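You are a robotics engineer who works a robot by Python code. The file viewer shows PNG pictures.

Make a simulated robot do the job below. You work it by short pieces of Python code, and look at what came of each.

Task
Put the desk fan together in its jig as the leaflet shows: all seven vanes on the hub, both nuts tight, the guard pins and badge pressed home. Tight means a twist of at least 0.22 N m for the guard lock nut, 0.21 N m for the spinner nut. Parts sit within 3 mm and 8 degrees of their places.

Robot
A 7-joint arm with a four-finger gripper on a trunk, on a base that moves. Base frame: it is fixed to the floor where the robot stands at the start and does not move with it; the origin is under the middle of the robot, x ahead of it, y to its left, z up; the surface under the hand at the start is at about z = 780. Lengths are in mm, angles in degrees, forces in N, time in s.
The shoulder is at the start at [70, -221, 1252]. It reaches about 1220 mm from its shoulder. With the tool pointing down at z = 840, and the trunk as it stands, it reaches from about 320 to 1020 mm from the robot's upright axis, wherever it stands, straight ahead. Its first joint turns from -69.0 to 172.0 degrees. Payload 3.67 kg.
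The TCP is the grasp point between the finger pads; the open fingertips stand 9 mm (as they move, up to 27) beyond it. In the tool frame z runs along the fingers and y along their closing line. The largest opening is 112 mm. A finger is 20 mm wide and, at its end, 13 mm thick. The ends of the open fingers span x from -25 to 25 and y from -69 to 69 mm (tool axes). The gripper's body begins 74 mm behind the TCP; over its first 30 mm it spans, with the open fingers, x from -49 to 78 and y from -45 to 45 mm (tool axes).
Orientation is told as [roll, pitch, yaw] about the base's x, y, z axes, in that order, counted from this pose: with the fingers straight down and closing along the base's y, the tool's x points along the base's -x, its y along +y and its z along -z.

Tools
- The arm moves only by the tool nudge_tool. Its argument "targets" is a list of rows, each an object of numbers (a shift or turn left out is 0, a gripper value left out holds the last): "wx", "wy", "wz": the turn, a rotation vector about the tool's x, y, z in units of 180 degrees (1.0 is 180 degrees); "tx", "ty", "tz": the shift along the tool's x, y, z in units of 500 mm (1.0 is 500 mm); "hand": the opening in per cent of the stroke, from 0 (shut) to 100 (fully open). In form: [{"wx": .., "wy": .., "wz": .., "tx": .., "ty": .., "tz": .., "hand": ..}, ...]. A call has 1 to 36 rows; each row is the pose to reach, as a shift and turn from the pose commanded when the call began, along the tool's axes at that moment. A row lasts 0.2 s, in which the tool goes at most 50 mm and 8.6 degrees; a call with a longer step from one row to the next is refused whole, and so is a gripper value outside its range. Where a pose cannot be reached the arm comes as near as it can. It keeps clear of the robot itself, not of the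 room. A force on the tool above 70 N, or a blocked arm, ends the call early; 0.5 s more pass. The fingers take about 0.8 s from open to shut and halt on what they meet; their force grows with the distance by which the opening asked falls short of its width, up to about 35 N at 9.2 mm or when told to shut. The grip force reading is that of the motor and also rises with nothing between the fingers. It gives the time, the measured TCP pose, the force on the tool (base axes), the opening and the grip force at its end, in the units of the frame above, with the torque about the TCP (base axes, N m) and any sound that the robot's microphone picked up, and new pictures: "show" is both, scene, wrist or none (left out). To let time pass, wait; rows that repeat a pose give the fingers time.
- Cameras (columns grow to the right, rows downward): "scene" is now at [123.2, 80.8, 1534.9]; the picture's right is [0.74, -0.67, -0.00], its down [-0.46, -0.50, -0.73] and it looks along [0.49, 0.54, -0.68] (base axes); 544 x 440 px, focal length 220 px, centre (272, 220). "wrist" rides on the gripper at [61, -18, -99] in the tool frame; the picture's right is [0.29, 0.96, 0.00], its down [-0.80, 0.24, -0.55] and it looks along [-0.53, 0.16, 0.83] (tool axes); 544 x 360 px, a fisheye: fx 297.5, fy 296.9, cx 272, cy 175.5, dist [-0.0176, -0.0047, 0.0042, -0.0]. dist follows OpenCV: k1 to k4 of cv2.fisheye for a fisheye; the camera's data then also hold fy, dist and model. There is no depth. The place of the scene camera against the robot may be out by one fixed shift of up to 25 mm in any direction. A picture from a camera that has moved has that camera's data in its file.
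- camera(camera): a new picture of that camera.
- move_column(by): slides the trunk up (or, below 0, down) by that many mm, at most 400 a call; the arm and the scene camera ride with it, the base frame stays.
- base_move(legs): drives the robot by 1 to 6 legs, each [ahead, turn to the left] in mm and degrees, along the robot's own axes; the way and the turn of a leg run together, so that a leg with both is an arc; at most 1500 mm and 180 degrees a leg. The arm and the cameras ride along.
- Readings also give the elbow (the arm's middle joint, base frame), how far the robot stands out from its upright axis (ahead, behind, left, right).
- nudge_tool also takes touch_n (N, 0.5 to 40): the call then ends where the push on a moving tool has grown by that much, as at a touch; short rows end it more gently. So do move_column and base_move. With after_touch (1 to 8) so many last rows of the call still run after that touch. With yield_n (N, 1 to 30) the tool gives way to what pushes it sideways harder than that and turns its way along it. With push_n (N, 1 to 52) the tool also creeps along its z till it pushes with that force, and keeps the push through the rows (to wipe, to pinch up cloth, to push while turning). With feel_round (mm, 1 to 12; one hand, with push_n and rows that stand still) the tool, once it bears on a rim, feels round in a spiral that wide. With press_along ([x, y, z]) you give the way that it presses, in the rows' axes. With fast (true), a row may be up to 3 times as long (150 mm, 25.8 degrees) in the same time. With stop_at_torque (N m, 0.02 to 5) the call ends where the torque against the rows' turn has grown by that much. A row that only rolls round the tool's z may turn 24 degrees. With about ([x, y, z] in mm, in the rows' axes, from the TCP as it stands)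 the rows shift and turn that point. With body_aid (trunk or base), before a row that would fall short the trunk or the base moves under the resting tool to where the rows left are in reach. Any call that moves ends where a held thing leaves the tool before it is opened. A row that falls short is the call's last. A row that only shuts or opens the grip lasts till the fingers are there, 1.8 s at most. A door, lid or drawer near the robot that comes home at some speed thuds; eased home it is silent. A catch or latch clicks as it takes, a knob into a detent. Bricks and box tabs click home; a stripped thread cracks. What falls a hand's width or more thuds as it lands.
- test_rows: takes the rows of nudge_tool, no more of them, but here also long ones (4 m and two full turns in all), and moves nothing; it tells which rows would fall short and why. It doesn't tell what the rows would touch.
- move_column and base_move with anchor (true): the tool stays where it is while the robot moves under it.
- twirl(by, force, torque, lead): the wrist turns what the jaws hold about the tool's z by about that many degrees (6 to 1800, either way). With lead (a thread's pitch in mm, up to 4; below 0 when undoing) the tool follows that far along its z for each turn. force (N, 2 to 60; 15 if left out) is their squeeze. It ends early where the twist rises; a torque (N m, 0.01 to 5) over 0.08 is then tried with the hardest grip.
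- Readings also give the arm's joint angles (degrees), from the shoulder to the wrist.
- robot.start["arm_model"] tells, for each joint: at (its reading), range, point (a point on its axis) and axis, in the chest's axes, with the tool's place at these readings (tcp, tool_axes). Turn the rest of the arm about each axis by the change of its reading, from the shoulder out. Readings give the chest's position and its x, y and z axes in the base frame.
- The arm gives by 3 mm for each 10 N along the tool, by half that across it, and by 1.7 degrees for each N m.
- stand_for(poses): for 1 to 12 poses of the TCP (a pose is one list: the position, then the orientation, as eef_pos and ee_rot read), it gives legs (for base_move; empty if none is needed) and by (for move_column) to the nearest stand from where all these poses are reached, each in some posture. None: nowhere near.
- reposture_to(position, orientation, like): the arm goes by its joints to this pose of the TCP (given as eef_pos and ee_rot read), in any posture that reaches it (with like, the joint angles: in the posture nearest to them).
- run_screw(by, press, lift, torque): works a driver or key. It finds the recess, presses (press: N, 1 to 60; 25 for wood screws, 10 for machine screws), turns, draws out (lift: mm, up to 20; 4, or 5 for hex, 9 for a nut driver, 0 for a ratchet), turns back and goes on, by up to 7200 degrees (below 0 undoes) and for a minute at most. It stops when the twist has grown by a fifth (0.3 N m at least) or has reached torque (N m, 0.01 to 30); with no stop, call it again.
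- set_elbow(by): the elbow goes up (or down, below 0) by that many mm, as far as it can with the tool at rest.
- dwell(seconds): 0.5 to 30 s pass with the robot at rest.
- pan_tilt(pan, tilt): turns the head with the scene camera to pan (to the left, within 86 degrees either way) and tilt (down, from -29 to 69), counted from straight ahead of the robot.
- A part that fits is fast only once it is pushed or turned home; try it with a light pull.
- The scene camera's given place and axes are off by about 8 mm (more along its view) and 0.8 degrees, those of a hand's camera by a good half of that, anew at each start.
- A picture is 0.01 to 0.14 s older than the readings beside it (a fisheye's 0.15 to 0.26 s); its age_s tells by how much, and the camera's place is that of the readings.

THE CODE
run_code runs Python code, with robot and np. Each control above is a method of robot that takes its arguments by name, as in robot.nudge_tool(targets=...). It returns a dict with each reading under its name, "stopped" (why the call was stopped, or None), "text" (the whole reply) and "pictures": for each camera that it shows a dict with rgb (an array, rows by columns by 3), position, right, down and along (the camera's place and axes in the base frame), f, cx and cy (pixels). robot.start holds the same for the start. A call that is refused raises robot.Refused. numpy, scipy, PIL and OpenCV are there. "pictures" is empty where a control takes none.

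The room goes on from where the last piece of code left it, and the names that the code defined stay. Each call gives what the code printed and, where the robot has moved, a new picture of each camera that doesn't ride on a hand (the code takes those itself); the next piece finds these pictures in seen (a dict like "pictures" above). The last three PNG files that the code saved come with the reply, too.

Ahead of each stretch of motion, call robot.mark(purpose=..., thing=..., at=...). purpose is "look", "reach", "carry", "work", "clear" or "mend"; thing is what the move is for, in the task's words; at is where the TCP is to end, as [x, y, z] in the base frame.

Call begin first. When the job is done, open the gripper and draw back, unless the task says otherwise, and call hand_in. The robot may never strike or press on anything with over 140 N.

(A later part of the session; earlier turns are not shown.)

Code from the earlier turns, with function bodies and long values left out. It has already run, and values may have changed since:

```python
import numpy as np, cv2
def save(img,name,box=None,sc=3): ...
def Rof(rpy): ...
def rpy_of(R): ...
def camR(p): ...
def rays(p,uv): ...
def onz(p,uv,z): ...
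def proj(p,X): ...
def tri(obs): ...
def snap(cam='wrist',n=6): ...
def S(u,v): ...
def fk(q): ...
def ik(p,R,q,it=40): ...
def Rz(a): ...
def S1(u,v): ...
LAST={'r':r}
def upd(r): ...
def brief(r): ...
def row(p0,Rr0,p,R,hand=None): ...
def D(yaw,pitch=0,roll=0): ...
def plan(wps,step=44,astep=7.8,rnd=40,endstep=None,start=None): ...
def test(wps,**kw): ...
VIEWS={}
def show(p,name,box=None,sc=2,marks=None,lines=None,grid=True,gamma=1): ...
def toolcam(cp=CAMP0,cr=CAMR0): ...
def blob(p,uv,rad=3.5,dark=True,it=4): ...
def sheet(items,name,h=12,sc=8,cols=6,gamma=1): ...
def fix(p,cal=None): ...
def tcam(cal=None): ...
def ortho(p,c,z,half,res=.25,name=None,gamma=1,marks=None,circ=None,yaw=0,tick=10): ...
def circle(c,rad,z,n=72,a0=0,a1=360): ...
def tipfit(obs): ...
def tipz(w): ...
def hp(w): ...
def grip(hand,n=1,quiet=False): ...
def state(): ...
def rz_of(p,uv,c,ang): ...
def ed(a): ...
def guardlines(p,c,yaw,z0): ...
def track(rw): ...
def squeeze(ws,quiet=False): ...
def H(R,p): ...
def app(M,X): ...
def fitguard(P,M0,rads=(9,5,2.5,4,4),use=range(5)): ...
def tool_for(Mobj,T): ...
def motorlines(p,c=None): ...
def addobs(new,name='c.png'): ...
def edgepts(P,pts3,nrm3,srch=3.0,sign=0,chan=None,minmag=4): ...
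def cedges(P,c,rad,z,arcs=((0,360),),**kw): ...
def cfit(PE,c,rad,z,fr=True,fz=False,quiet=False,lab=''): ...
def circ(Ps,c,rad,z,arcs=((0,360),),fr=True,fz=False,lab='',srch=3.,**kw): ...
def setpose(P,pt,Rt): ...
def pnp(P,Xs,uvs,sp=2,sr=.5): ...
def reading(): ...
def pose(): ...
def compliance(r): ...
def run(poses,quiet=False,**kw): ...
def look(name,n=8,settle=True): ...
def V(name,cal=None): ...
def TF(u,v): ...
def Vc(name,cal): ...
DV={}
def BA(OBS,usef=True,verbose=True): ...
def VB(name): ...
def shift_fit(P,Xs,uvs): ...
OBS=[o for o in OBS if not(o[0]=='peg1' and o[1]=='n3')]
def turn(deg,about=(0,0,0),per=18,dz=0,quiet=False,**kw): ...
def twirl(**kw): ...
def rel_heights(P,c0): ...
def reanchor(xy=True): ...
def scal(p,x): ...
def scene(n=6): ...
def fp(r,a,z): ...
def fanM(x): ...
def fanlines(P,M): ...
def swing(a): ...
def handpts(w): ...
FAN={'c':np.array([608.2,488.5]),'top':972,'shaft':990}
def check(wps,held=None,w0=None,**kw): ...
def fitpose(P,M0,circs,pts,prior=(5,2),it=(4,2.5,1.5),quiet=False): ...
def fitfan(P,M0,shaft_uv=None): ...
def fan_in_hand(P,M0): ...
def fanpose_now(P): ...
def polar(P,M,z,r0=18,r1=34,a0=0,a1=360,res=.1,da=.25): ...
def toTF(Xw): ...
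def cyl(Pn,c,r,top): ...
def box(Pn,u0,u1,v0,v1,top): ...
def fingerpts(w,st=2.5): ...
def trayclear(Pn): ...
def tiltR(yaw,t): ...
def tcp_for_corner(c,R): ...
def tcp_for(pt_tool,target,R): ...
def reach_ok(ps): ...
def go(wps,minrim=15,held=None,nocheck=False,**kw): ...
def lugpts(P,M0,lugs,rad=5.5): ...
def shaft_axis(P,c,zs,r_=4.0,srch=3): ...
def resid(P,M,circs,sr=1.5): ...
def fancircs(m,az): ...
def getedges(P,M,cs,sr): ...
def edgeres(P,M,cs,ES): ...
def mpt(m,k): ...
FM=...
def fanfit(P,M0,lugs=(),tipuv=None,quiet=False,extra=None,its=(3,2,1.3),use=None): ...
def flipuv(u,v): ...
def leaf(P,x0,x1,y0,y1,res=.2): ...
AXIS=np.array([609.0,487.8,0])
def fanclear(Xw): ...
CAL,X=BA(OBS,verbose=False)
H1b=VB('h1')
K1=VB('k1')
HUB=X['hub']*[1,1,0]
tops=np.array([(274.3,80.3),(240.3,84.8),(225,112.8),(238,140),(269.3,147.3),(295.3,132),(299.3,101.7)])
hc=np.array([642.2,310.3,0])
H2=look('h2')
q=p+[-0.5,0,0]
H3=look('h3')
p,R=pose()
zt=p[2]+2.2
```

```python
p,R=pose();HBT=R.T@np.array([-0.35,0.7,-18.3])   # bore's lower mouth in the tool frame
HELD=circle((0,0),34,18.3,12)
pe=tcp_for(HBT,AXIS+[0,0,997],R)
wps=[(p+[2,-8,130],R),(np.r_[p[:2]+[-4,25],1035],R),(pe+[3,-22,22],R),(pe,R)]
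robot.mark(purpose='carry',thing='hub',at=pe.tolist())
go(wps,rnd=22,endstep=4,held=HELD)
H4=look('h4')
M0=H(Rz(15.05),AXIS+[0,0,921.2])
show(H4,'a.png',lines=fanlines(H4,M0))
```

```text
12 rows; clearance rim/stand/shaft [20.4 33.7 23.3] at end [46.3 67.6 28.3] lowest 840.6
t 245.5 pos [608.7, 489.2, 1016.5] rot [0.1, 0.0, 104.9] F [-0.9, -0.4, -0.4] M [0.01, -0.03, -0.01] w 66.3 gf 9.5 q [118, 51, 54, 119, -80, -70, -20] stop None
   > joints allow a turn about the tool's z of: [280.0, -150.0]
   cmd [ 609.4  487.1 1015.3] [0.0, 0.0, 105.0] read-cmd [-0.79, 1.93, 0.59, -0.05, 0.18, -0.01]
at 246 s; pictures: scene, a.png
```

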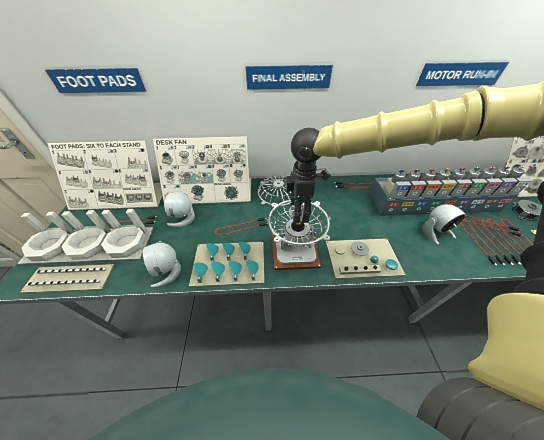

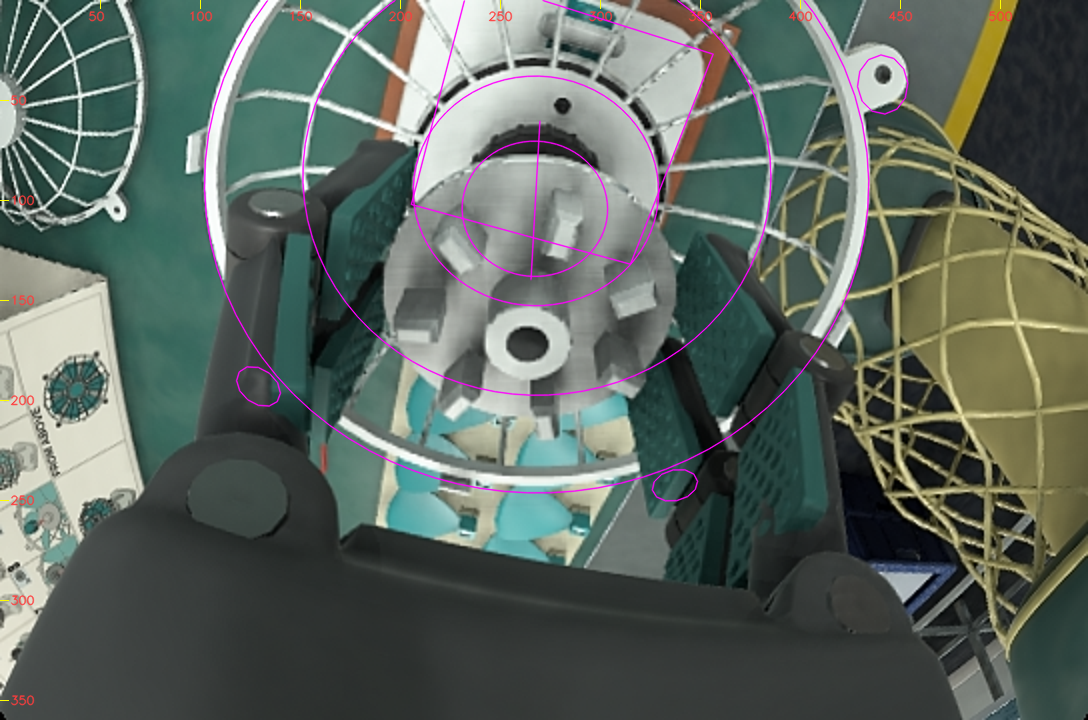

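```python
M0=H(Rz(15.05),AXIS+[1,-2.8,921])
MK=fanfit(H4,M0,lugs=(225,),use=[0,1,4,6],its=(4,2.5,1.5));tip=app(MK,mpt(FM,'tip'));print(tip)
p,R=pose();zt=p[2]+2.2
b=circ(H4,p,4.36,zt,sign=1,lab='bore',fr=False,srch=4);print(b[:2]-p[:2])
q=tcp_for(HBT,tip+[0,0,3],R)
go([(q,R)],step=3,endstep=2)
H5=look('h5')
MK=fanfit(H5,MK,lugs=(225,),use=[0,1,4,6],its=(3,2,1.5));tip=app(MK,mpt(FM,'tip'));print(tip,'bore',q+R@HBT)
show(H5,'a.png',lines=fanlines(H5,MK))
```

```text
fan [610.3 485.3 920.5] [0.08, -0.02, 14.92] n 134 med 0.32 [[-0.2, 0.0]]
[610.3 485.2 989.1]
bore c [608.91, 488.04] r 4.36 z 1017.50 n 91 med 0.05
[-0.4  0.9]
3 rows; clearance rim/stand/shaft [42.6 62.7 27.5] at end [42.6 62.7 27.5] lowest 987.7
t 247.1 pos [609.5, 485.2, 1010.6] rot [0.0, 0.0, 104.9] F [-0.1, 0.0, -0.1] M [0.0, 0.06, -0.01] w 66.3 gf 9.1 q [118, 51, 54, 119, -81, -70, -20] stop None
   > joints allow a turn about the tool's z of: [280.0, -150.0]
   cmd [ 610.6  484.5 1010.4] [0.0, 0.0, 105.0] read-cmd [-0.01, 0.8, 0.15, 0.01, 0.04, -0.04]
fan [610.6 486.1 922. ] [-0.05, -0.0, 14.95] n 133 med 0.36 [[0.0, -0.0]]
[610.6 486.1 990.6] bore [610.3 485.2 992.1]
at 248 s; pictures: scene, a.png
```

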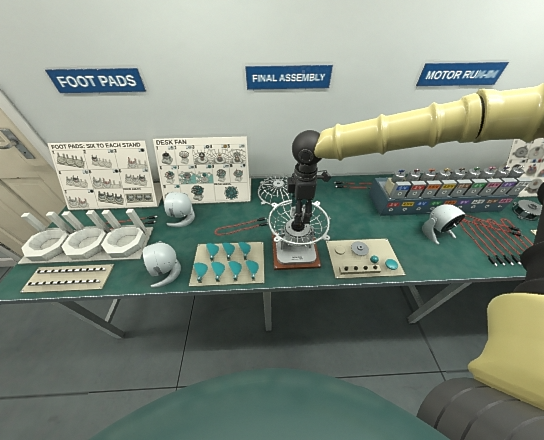

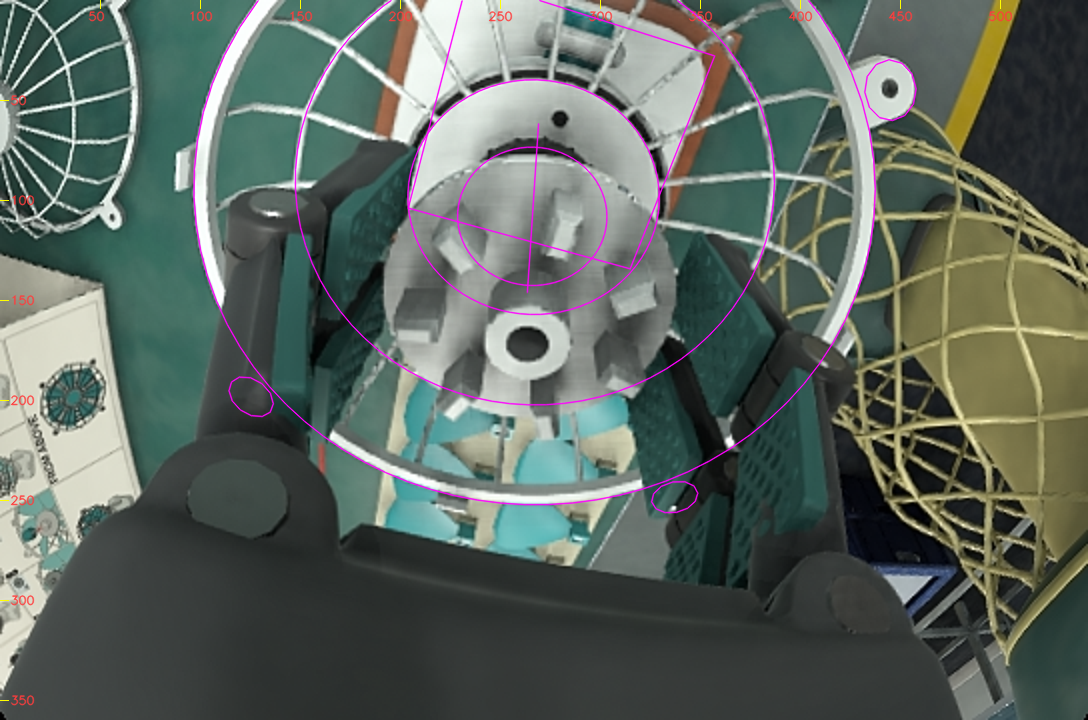

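```python
q=tcp_for(HBT,tip+[0,-0.1,1.2],R)
robot.mark(purpose='carry',thing='hub',at=(q-[0,0,41]).tolist())
run([(q,R)]+[(q-[0,0,z],R) for z in np.arange(1.2,12.1,1.2)],touch_n=4.5)
H6=look('h6');brief(LAST['r'])
MK=fanfit(H6,MK,lugs=(225,),use=[0,1,4,6],its=(3,2,1.5));tip=app(MK,mpt(FM,'tip'));p,R=pose();print(tip,'bore',p+R@HBT)
show(H6,'a.png',(170,50,370,240),5)
```

```text
t 249.0 pos [610.5, 485.5, 1007.6] rot [0.0, 0.0, 104.9] F [1.0, -0.3, 1.5] M [-0.01, -0.01, 0.0] w 66.3 gf 9.1 q [118, 51, 53, 119, -81, -70, -20] stop stopped in row 4: the force on the tool changed by as much as was asked; the commanded pose now lies on the row's line, as far along as the tool got
   > joints allow a turn about the tool's z of: [280.0, -150.0]
   > stopped in row 4: the force on the tool changed by as much as was asked; the commanded pose now lies on the row's line, as far along as the tool got
   cmd [ 610.9  485.3 1008. ] [0.0, 0.0, 105.0] read-cmd [0.12, 0.25, -0.01, 0.02, 0.09, 0.0]
t 249.5 pos [610.5, 485.5, 1007.6] rot [0.0, 0.0, 104.9] F [0.4, 0.5, 0.6] M [-0.05, 0.01, 0.04] w 66.3 gf 8.9 q [118, 51, 53, 119, -81, -70, -20] stop None
   > mean force: [-0.12, -0.05, 1.04]
fan [609.4 486.4 922.3] [-0.06, -0.2, 15.02] n 133 med 0.34 [[-0.2, 0.0]]
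[609.2 486.4 990.9] bore [610.6 486.  989.7]
at 249 s; pictures: scene, a.png
```

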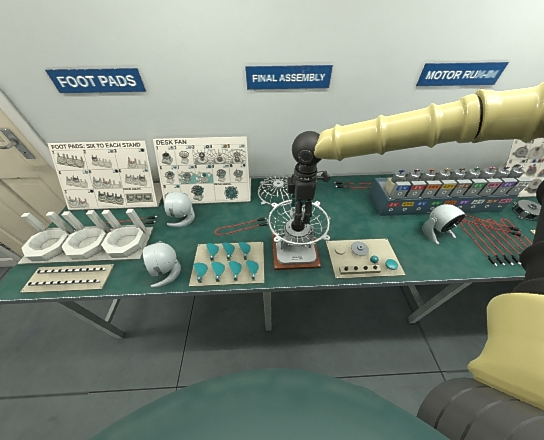

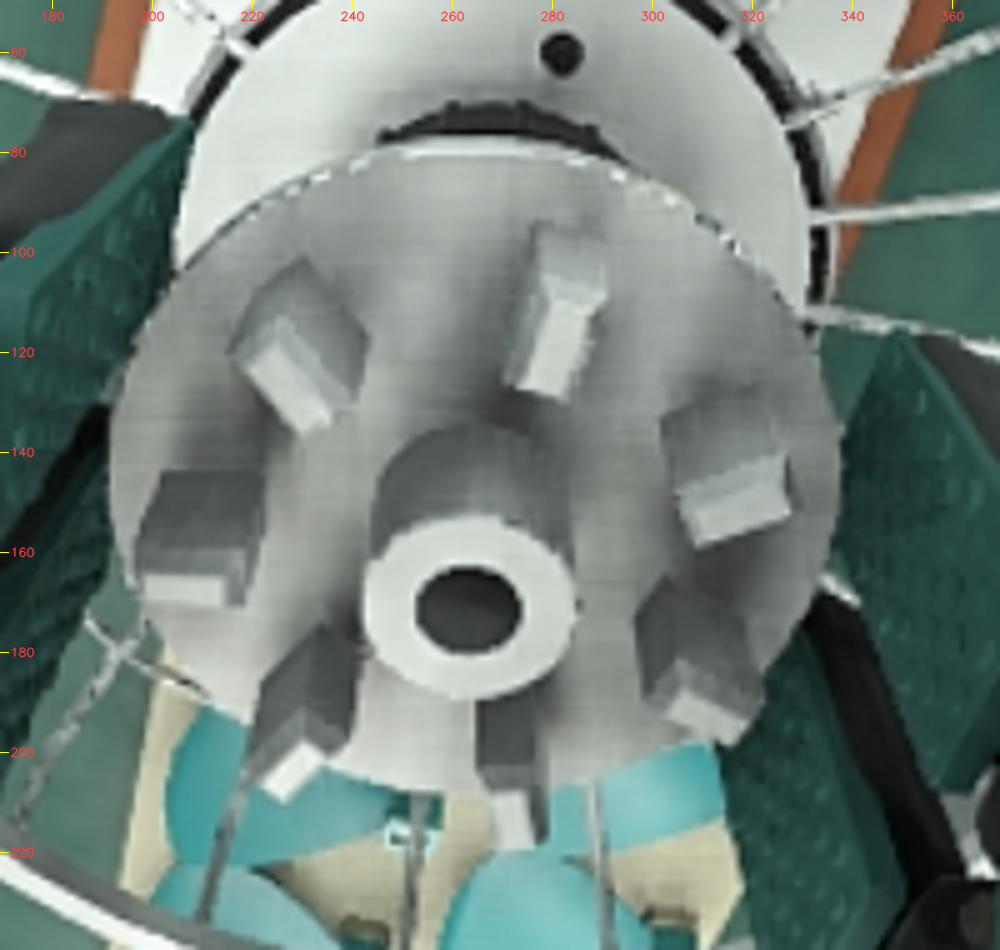

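```python
p,R=pose();q=p+[-1.3,0.35,0.2]
run([(p+[-0.7,0.2,0.3],R),(q,R)]+[(q-[0,0,z],R) for z in np.arange(1.0,10.1,1.2)],touch_n=5)
H7=look('h7');brief(LAST['r'])
MK=fanfit(H7,MK,lugs=(225,),use=[0,1,4,6],its=(3,2,1.5));tip=app(MK,mpt(FM,'tip'));p,R=pose();print(tip,'bore',p+R@HBT)
```

```text
t 251.8 pos [609.2, 486.8, 1000.8] rot [0.2, 0.0, 105.0] F [-2.4, 1.8, 0.1] M [0.07, 0.03, -0.01] w 66.3 gf 9.2 q [117, 51, 53, 119, -82, -69, -20] stop None
   > joints allow a turn about the tool's z of: [280.0, -150.0]
   cmd [609.6 485.7 998.8] [0.0, 0.0, 105.0] read-cmd [0.49, 1.41, 2.03, -0.05, 0.24, -0.02]
t 252.3 pos [609.2, 486.8, 1000.8] rot [0.2, 0.0, 105.0] F [-0.3, 1.8, 0.1] M [0.02, 0.05, 0.01] w 66.3 gf 9.5 q [117, 51, 53, 119, -82, -69, -20] stop None
   > mean force: [-1.46, 2.26, 0.35]
fan [609.6 486.1 920.3] [-0.19, -0.06, 15.07] n 132 med 0.32 [[-0.0, 0.0]]
[609.5 486.3 988.9] bore [609.3 486.4 980.5]
at 252 s; pictures: scene
```

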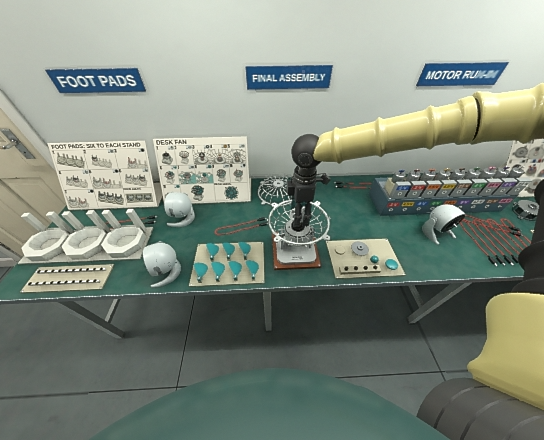

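```python
p,R=pose();q=p+[-0.2,0.3,-34.5]
go([(q,R)],step=5,endstep=2,touch_n=8)
H8=look('h8');brief(LAST['r'])
MK=fanfit(H8,MK,lugs=(225,),use=[0,1,4],its=(3,2,1.5));p,R=pose();print('hub bottom above plate',(p+R@HBT)[2]-MK[2,3])
show(H8,'a.png')
```

```text
9 rows; clearance rim/stand/shaft [34.9 16.6 28.2] at end [34.9 16.6 28.2] lowest 941.6
t 253.5 pos [609.6, 485.8, 996.2] rot [0.1, 0.0, 105.0] F [-1.6, 0.9, 1.0] M [0.02, -0.01, -0.01] w 66.3 gf 9.6 q [117, 51, 52, 119, -82, -68, -20] stop stopped in row 3: the force on the tool changed by as much as was asked; the commanded pose now lies on the row's line, as far along as the tool got
   > joints allow a turn about the tool's z of: [280.0, -150.0]
   > stopped in row 3: the force on the tool changed by as much as was asked; the commanded pose now lies on the row's line, as far along as the tool got
   cmd [609.6 485.7 996.8] [0.0, 0.0, 105.0] read-cmd [-0.18, 0.57, 0.01, 0.04, 0.16, -0.03]
t 254.0 pos [609.6, 485.9, 996.2] rot [0.1, 0.0, 105.0] F [-1.9, 1.6, -1.1] M [0.03, 0.02, -0.01] w 66.3 gf 8.8 q [117, 51, 52, 119, -82, -68, -20] stop None
   > mean force: [-1.64, 1.73, -0.22]
fan [609.4 486.  922.3] [-0.04, -0.05, 14.98] n 107 med 0.32 [[-0.1, 0.0]]
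hub bottom above plate 56.23936675429468
at 254 s; pictures: scene, a.png
```

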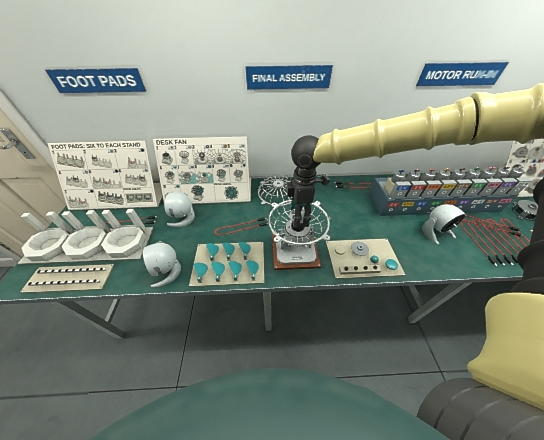

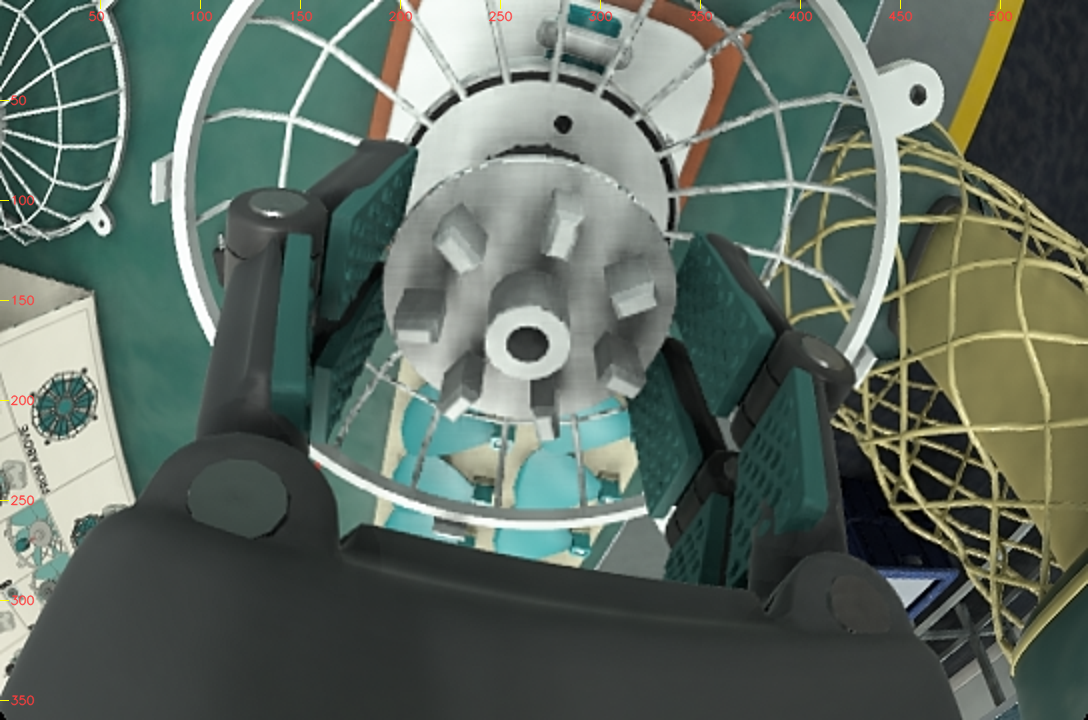

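```python
p,R=pose();q=p+[-0.45,0.45,0]
r=run([(q,R)]+[(q-[0,0,z],R) for z in (1.5,3.5,6,9,13,17,21,24,26.5,28.5,30)],touch_n=9,yield_n=2)
H9=look('h9');brief(LAST['r'])
MK=fanfit(H9,MK,lugs=(225,),use=[0,1,4],its=(3,2,1.5));p,R=pose();print('hub bottom above plate',(p+R@HBT)[2]-MK[2,3])
show(H9,'a.png')
```

```text
t 256.9 pos [609.5, 487.3, 966.0] rot [0.2, 0.1, 105.0] F [-1.2, 0.3, -0.4] M [0.01, -0.01, 0.01] w 66.3 gf 8.8 q [116, 50, 51, 118, -84, -66, -19] stop None
   > joints allow a turn about the tool's z of: [190.0, -150.0]
   cmd [609.1 486.1 966.8] [0.0, 0.0, 105.0] read-cmd [0.39, 0.97, -0.27, -0.07, 0.21, 0.02]
t 257.4 pos [609.5, 487.2, 965.9] rot [0.2, 0.0, 105.0] F [-1.3, 0.4, -0.1] M [-0.01, 0.01, -0.01] w 66.3 gf 8.8 q [116, 50, 51, 118, -84, -66, -19] stop None
   > mean force: [-1.72, 0.7, 0.18]
fan [608.8 486.3 922.1] [-0.2, -0.02, 15.09] n 88 med 0.33 [[-0.0, 0.0]]
hub bottom above plate 26.3825833922657
at 257 s; pictures: scene, a.png
```

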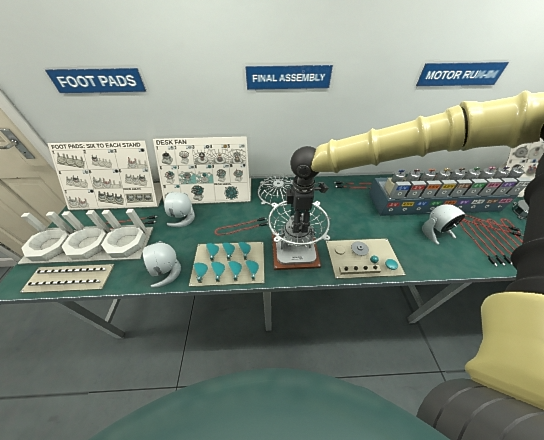

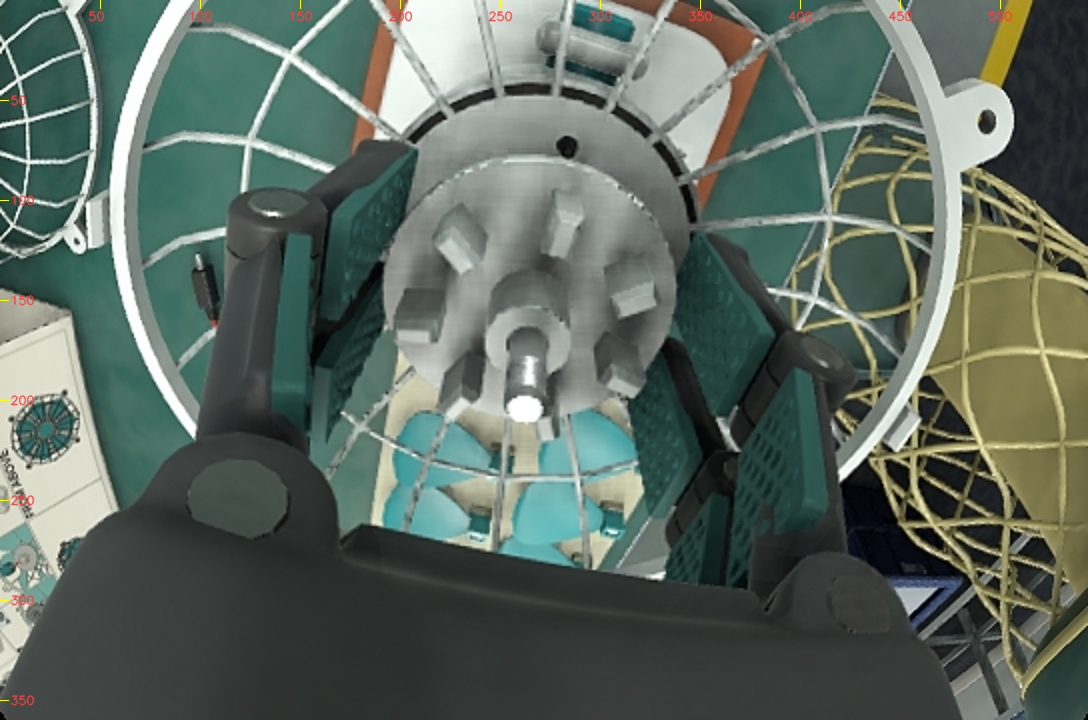

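```python
p,R=pose()
run([(p+[-0.2,0.1,-z],R) for z in (0.8,1.6,2.4,3.2,4)],touch_n=4)
robot.mark(purpose='clear',thing='hub',at=pose()[0].tolist())
squeeze([70,78])
H10=look('h10');brief(LAST['r'])
MK=fanfit(H10,MK,lugs=(225,),use=[0,1,4],its=(3,2,1.5))
c=MK[:3,3]
b=circ(H10,c,8.87,c[2]+48,sign=-1,lab='boss top',fr=False,srch=4,arcs=((190,370),));a=circ(H10,c,34.05,c[2]+31,sign=0,lab='plate',minmag=2,fr=False,fz=True,srch=4,arcs=((20,190),))
show(H10,'a.png')
```

```text
t 258.5 pos [609.5, 487.3, 965.7] rot [0.2, 0.1, 105.0] F [-0.6, 0.6, 1.5] M [0.04, 0.05, 0.0] w 66.3 gf 9.0 q [116, 50, 51, 118, -84, -66, -19] stop stopped in row 3: the force on the tool changed by as much as was asked; the commanded pose now lies on the row's line, as far along as the tool got
   > joints allow a turn about the tool's z of: [190.0, -150.0]
   > stopped in row 3: the force on the tool changed by as much as was asked; the commanded pose now lies on the row's line, as far along as the tool got
   cmd [609.  486.2 966.3] [0.0, 0.0, 105.0] read-cmd [0.55, 0.98, -0.02, -0.06, 0.22, 0.02]
t 259.0 pos [609.7, 486.6, 964.8] rot [0.2, 0.0, 105.0] F [-0.6, 0.0, -0.5] M [0.03, 0.0, -0.03] w 77.4 gf 0.0 q [115, 50, 51, 118, -84, -66, -19] stop None
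   > mean force: [-0.49, -0.02, 0.6]
   > joints allow a turn about the tool's z of: [190.0, -150.0]
t 259.5 pos [609.7, 486.6, 964.9] rot [0.2, 0.0, 105.0] F [0.6, -1.0, -0.8] M [-0.01, 0.0, 0.0] w 77.4 gf 0.1 q [115, 50, 51, 118, -84, -66, -19] stop None
   > mean force: [0.17, -0.45, -0.12]
fan [608.4 485.5 922.4] [-0.18, -0.13, 15.07] n 88 med 0.3 [[0.0, -0.0]]
boss top c [608.86, 485.84] r 8.87 z 970.36 n 46 med 0.21
plate c [608.5, 486.39] r 34.05 z 952.03 n 43 med 0.19
at 260 s; pictures: scene, a.png
```

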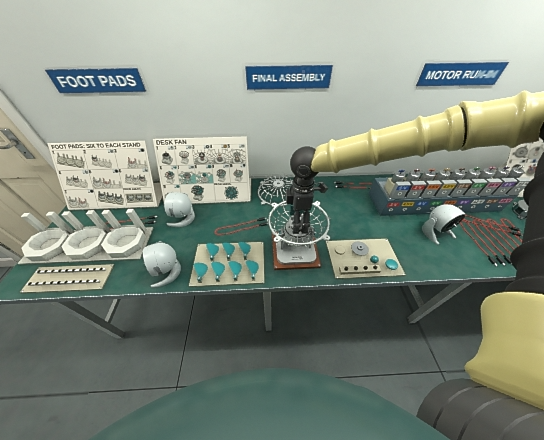

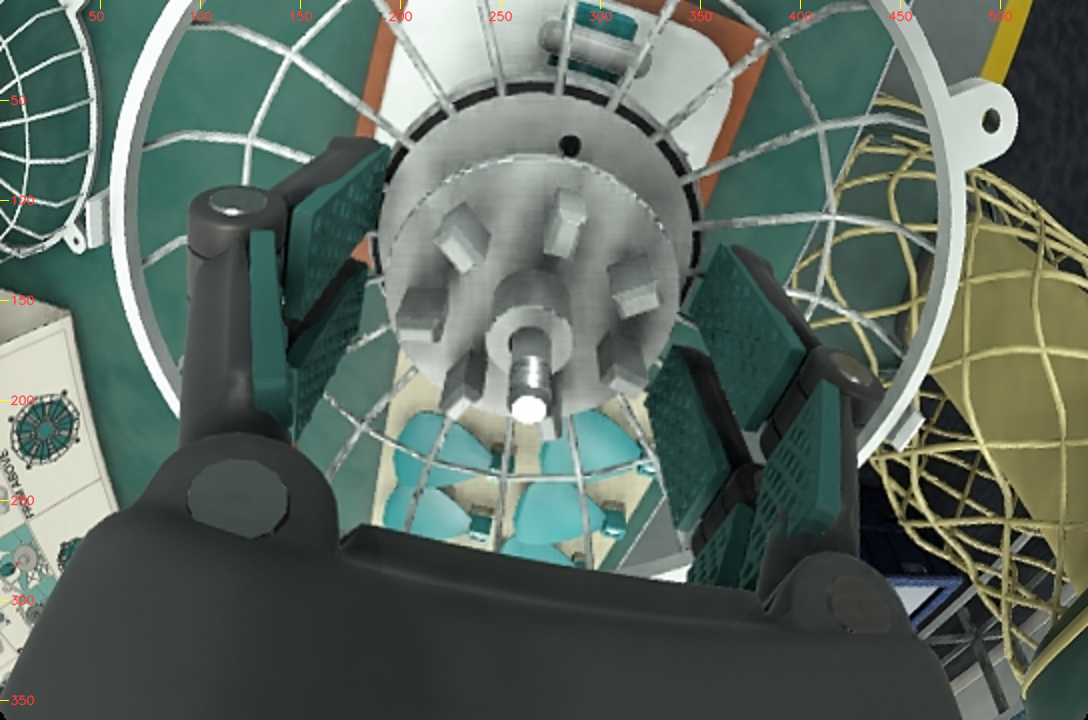

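```python
import inspect
print(X)
print(FAN)
print(pose())
```

```text
{'brass': array([583.6, 296.5, 793. ]), 'disc': array([662.2, 233.5, 804. ]), 'fL': array([847.9, 680.8, 786.2]), 'fR': array([894.1, 524.4, 785.5]), 'fc': array([948.5, 625.3, 838.5]), 'gA': array([804.9, 189.1, 821.4]), 'gB': array([765.9, 346.2, 821.8]), 'gC': array([922.6, 384.6, 823.1]), 'gp1': array([871.3, 257.1, 784.4]), 'gp2': array([856.6, 317. , 784.3]), 'hub': array([641.4, 310.3, 814. ]), 'jBR': array([708.5, 430.9, 794.3]), 'jFL': array([507. , 546.5, 794.6]), 'jFR': array([551. , 387.9, 793.8]), 'peg1': array([615.4, 458.5, 923.6]), 'shaft': array([608.1, 488.4, 989.4]), 'tBL': array([673.6, 360.2, 784.4]), 'tBR': array([738.5, 121.2, 786.1]), 'tFL': array([520.9, 318.8, 786.6]), 'tFR': array([586. ,  79.3, 785.4]), 'vBR': array([609.5, 628.1, 784.2]), 'vFL': array([376. , 831.1, 787.8]), 'vFR': array([443.7, 583. , 787. ])}
{'c': array([609. , 487.8]), 'top': 972, 'shaft': 991}
(array([609. , 486.2, 966.3]), array([[ 0.3, -1. ,  0. ],
       [-1. , -0.3, -0. ],
       [ 0. ,  0. , -1. ]]))
at 260 s; pictures: none, as the robot has not moved
```

```python
show(V('w1'),'a.png',sc=2)
show(V('l1'),'b.png',sc=2)
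show(V('l2'),'c.png',sc=2)
for k in ['w0','w1','l1','l2','j1']: print(k,V(k)['tcp'],rpy_of(V(k)['Rt']))
```

```text
w0 [ 516.6  151.6 1092.9] [ 0.1 -0.1  0.1]
w1 [ 335.6  782.9 1092.9] [ 0.1  0.  24.5]
l1 [ 761.5  987.1 1031.7] [ -0.  -31.1  -1.8]
l2 [ 808.6  833.5 1018.8] [ -0.1 -26.9  -2.2]
j1 [ 576.1  492.2 1049.8] [ 0.1  0.2 15. ]
at 260 s; pictures: a.png, b.png, c.png
```

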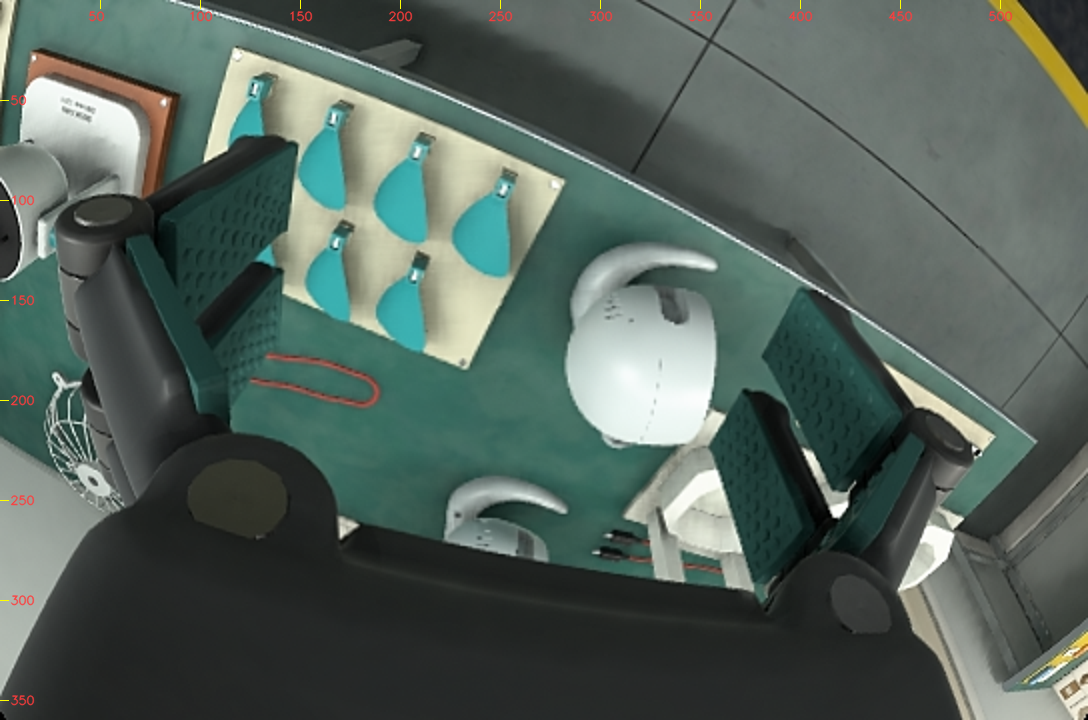

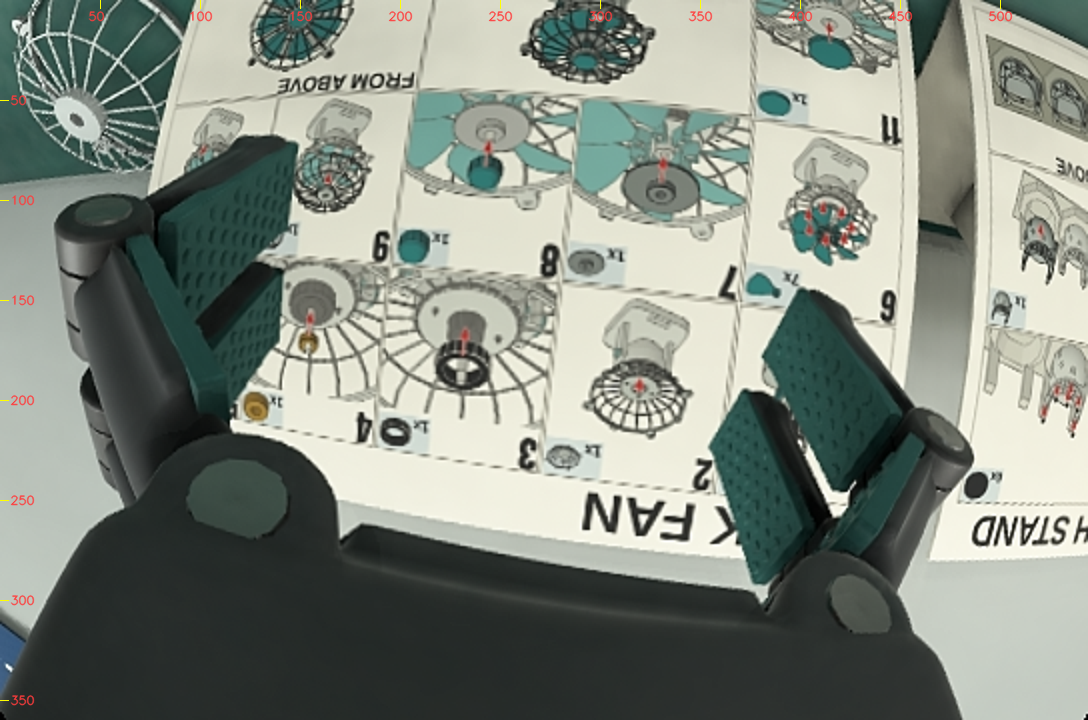

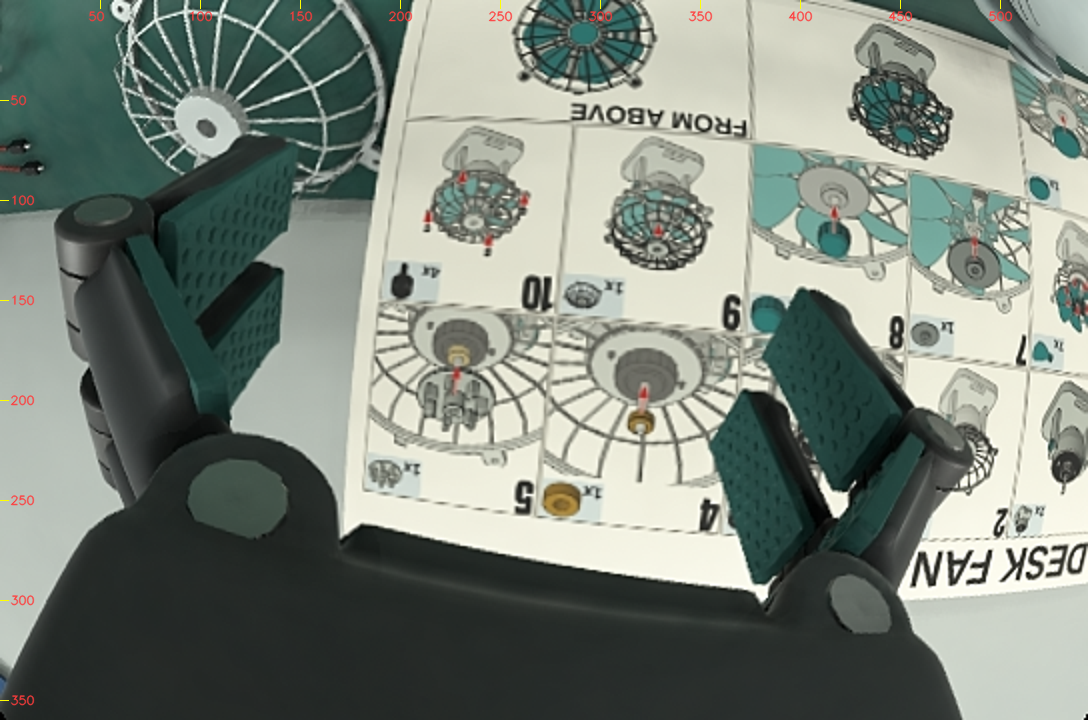

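```python
show(V('w1'),'a.png',box=(100,20,290,190),sc=6)
P=look('v0',settle=False)
show(P,'b.png',sc=2)
S=scene()
uv=proj(S,[492,707,800]);print(uv)
show(S,'c.png',box=(uv[0]-60,uv[1]-45,uv[0]+60,uv[1]+45),sc=9)
```

```text
[233.4 261.4]
at 260 s; pictures: a.png, b.png, c.png
```

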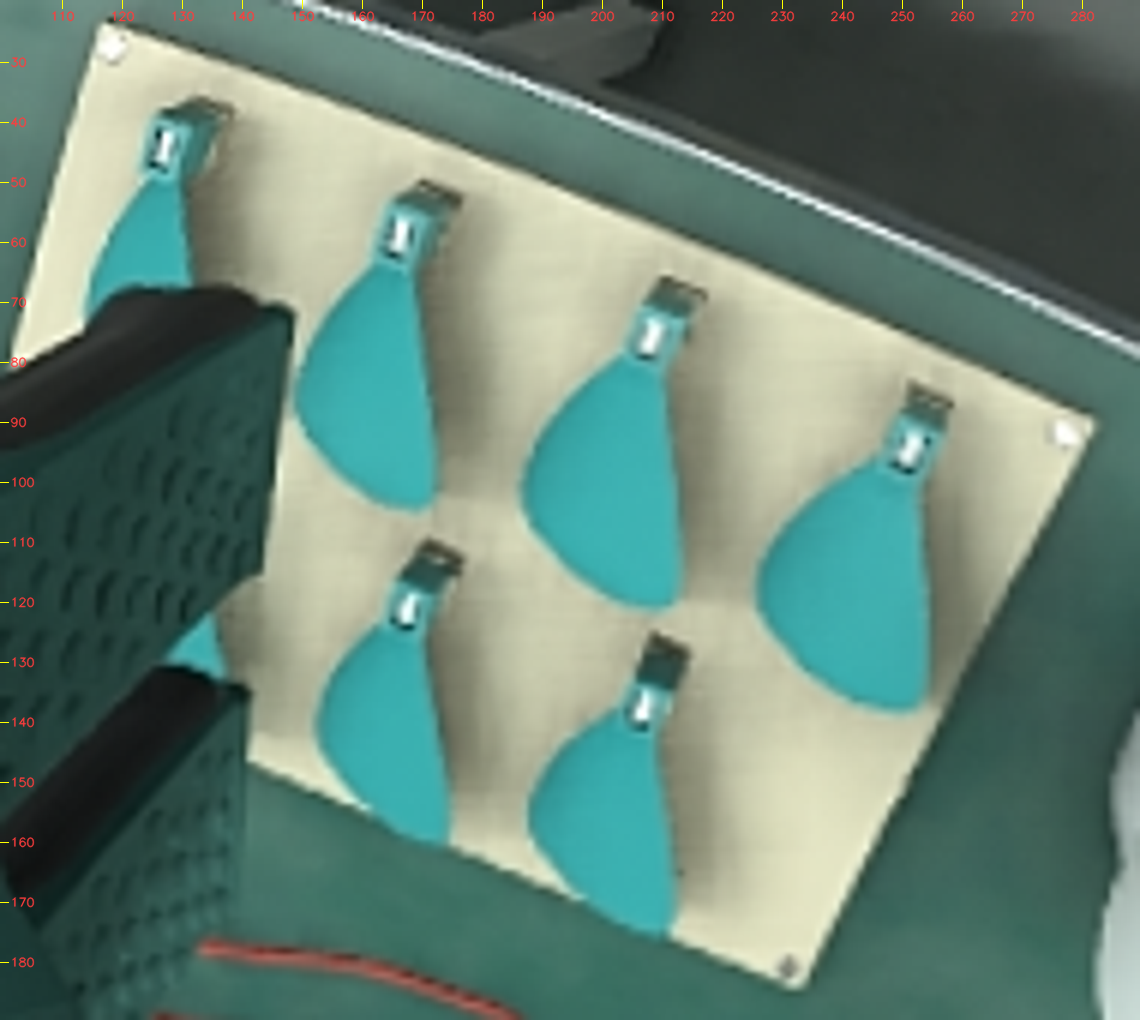

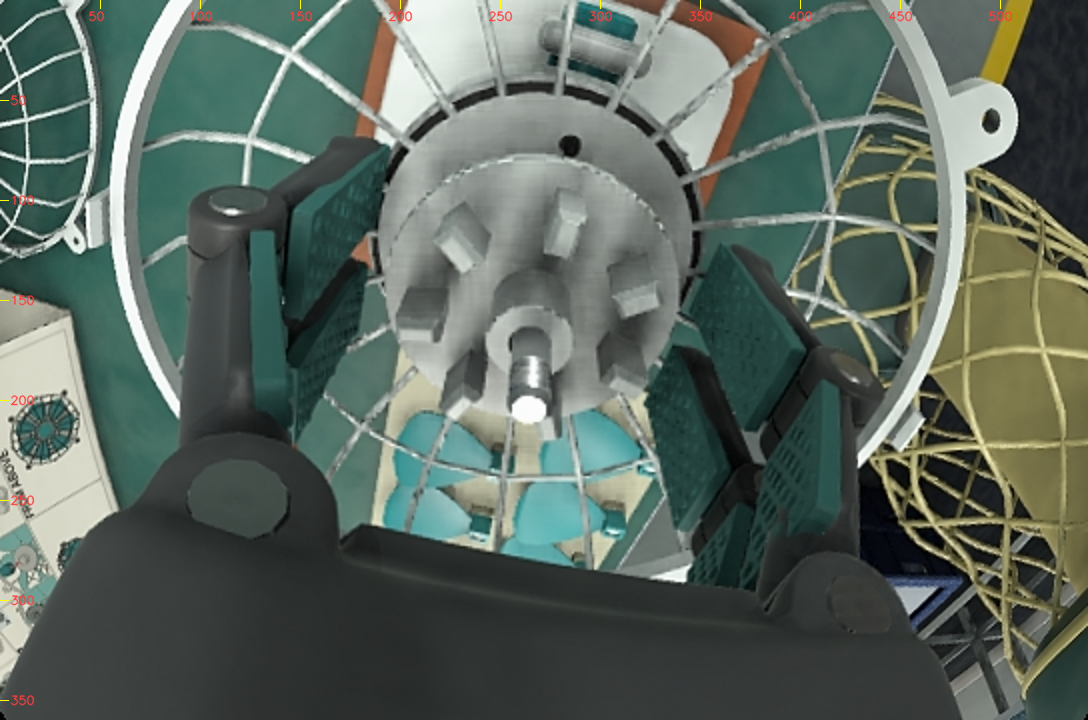

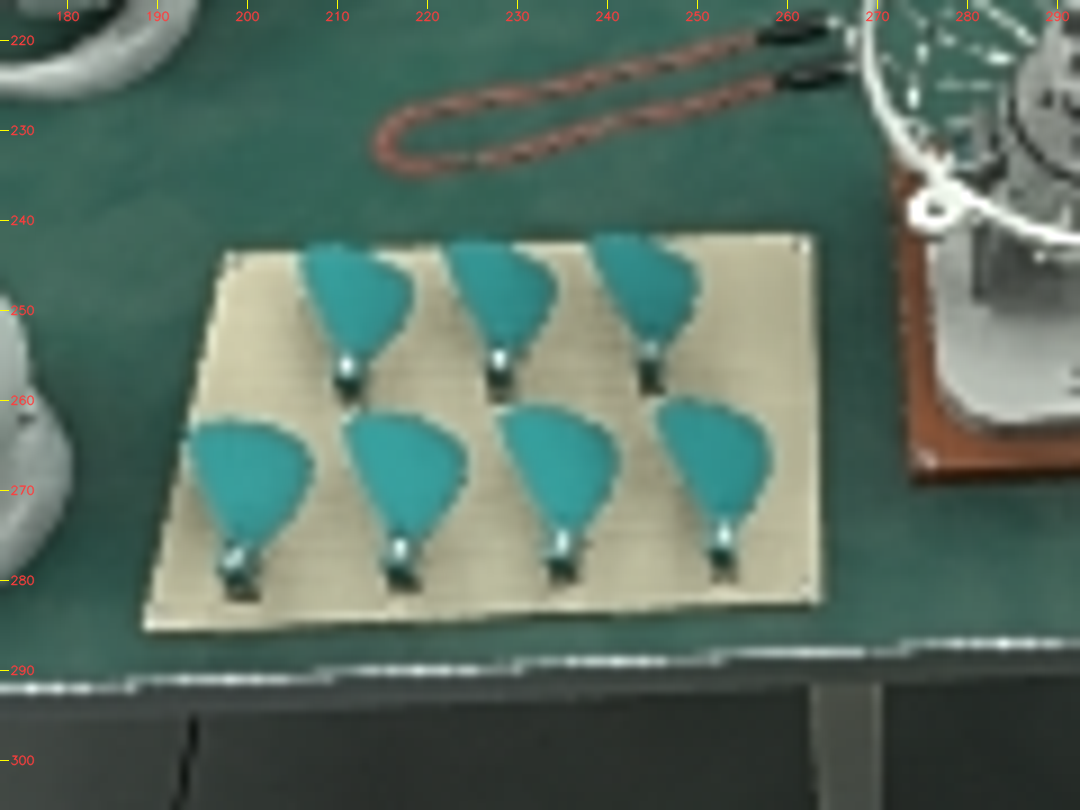

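```python
def VF(u,v,z=0): return np.r_[np.array([492,707])+u*ed(15)[:2]+v*ed(105)[:2],z]
_hp0=handpts
def handpts(w):
    P=_hp0(w);E=[(r*np.cos(a),r*np.sin(a),z) for z in(-175,-200,-230) for r in(55,) for a in np.linspace(0,2*np.pi,16,endpoint=False)]
    return np.vstack([P,E])
p0,R0c=pose()
tgt=VF(-50,-13,872)
wps=[(np.r_[p0[:2],1045],D(105)),(VF(-50,-13,1045),D(30),hp(60)),(tgt,D(15),hp(60))]
test(wps,rnd=45)
check(wps,rnd=45)
ps=plan(wps,rnd=45)
for p,R,h in ps: print(p,round(rpy_of(R)[2]),h)
```

```text
17 rows; every row is in reach
17 rows; clearance rim/stand/shaft [31.5 27.2 25.1] at end [ 78.9  92.3 184.9] lowest 848.2
[609.  486.2 985.4] 105 None
[ 607.4  488.2 1023.4] 104 None
[ 592.7  505.8 1045. ] 97 53.475935828877006
[ 576.5  525.5 1045. ] 90 53.475935828877006
[ 560.2  545.1 1045. ] 82 53.475935828877006
[ 544.   564.7 1045. ] 75 53.475935828877006
[ 527.7  584.3 1045. ] 67 53.475935828877006
[ 511.4  603.9 1045. ] 60 53.475935828877006
[ 495.2  623.5 1045. ] 52 53.475935828877006
[ 478.9  643.1 1045. ] 45 53.475935828877006
[ 462.7  662.7 1044.9] 37 53.475935828877006
[ 449.6  678.4 1027.7] 30 53.475935828877006
[447.1 681.5 985.7] 25 53.475935828877006
[447.1 681.5 943.2] 21 53.475935828877006
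[447.1 681.5 906.4] 18 53.475935828877006
[447.1 681.5 884.7] 16 53.475935828877006
[447.1 681.5 872. ] 15 53.475935828877006
at 260 s; pictures: scene
```

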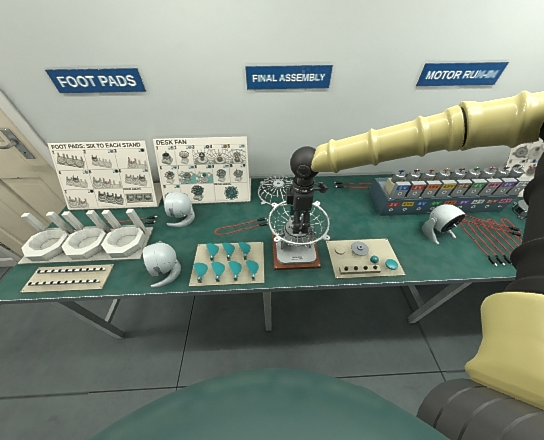

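```python
robot.mark(purpose='reach',thing='first vane',at=[float(x) for x in tgt])
r=go(wps,rnd=45)
P=look('v1')
show(P,'a.png',sc=2)
show(P,'b.png',box=(170,60,370,250),sc=5)
```

```text
17 rows; clearance rim/stand/shaft [31.5 27.2 25.1] at end [ 78.9  92.3 184.9] lowest 848.2
t 263.4 pos [444.4, 683.0, 872.6] rot [0.1, 0.0, 15.1] F [-0.5, 0.1, 0.0] M [-0.02, 0.05, -0.02] w 59.4 gf 0.0 q [112, 17, 46, 118, -86, -48, 101] stop None
   > joints allow a turn about the tool's z of: [70.0, -270.0]
   cmd [447.1 681.5 872. ] [0.0, 0.0, 15.0] read-cmd [-1.95, 1.09, 1.21, 0.1, 0.03, 0.09]
at 264 s; pictures: scene, a.png, b.png
```

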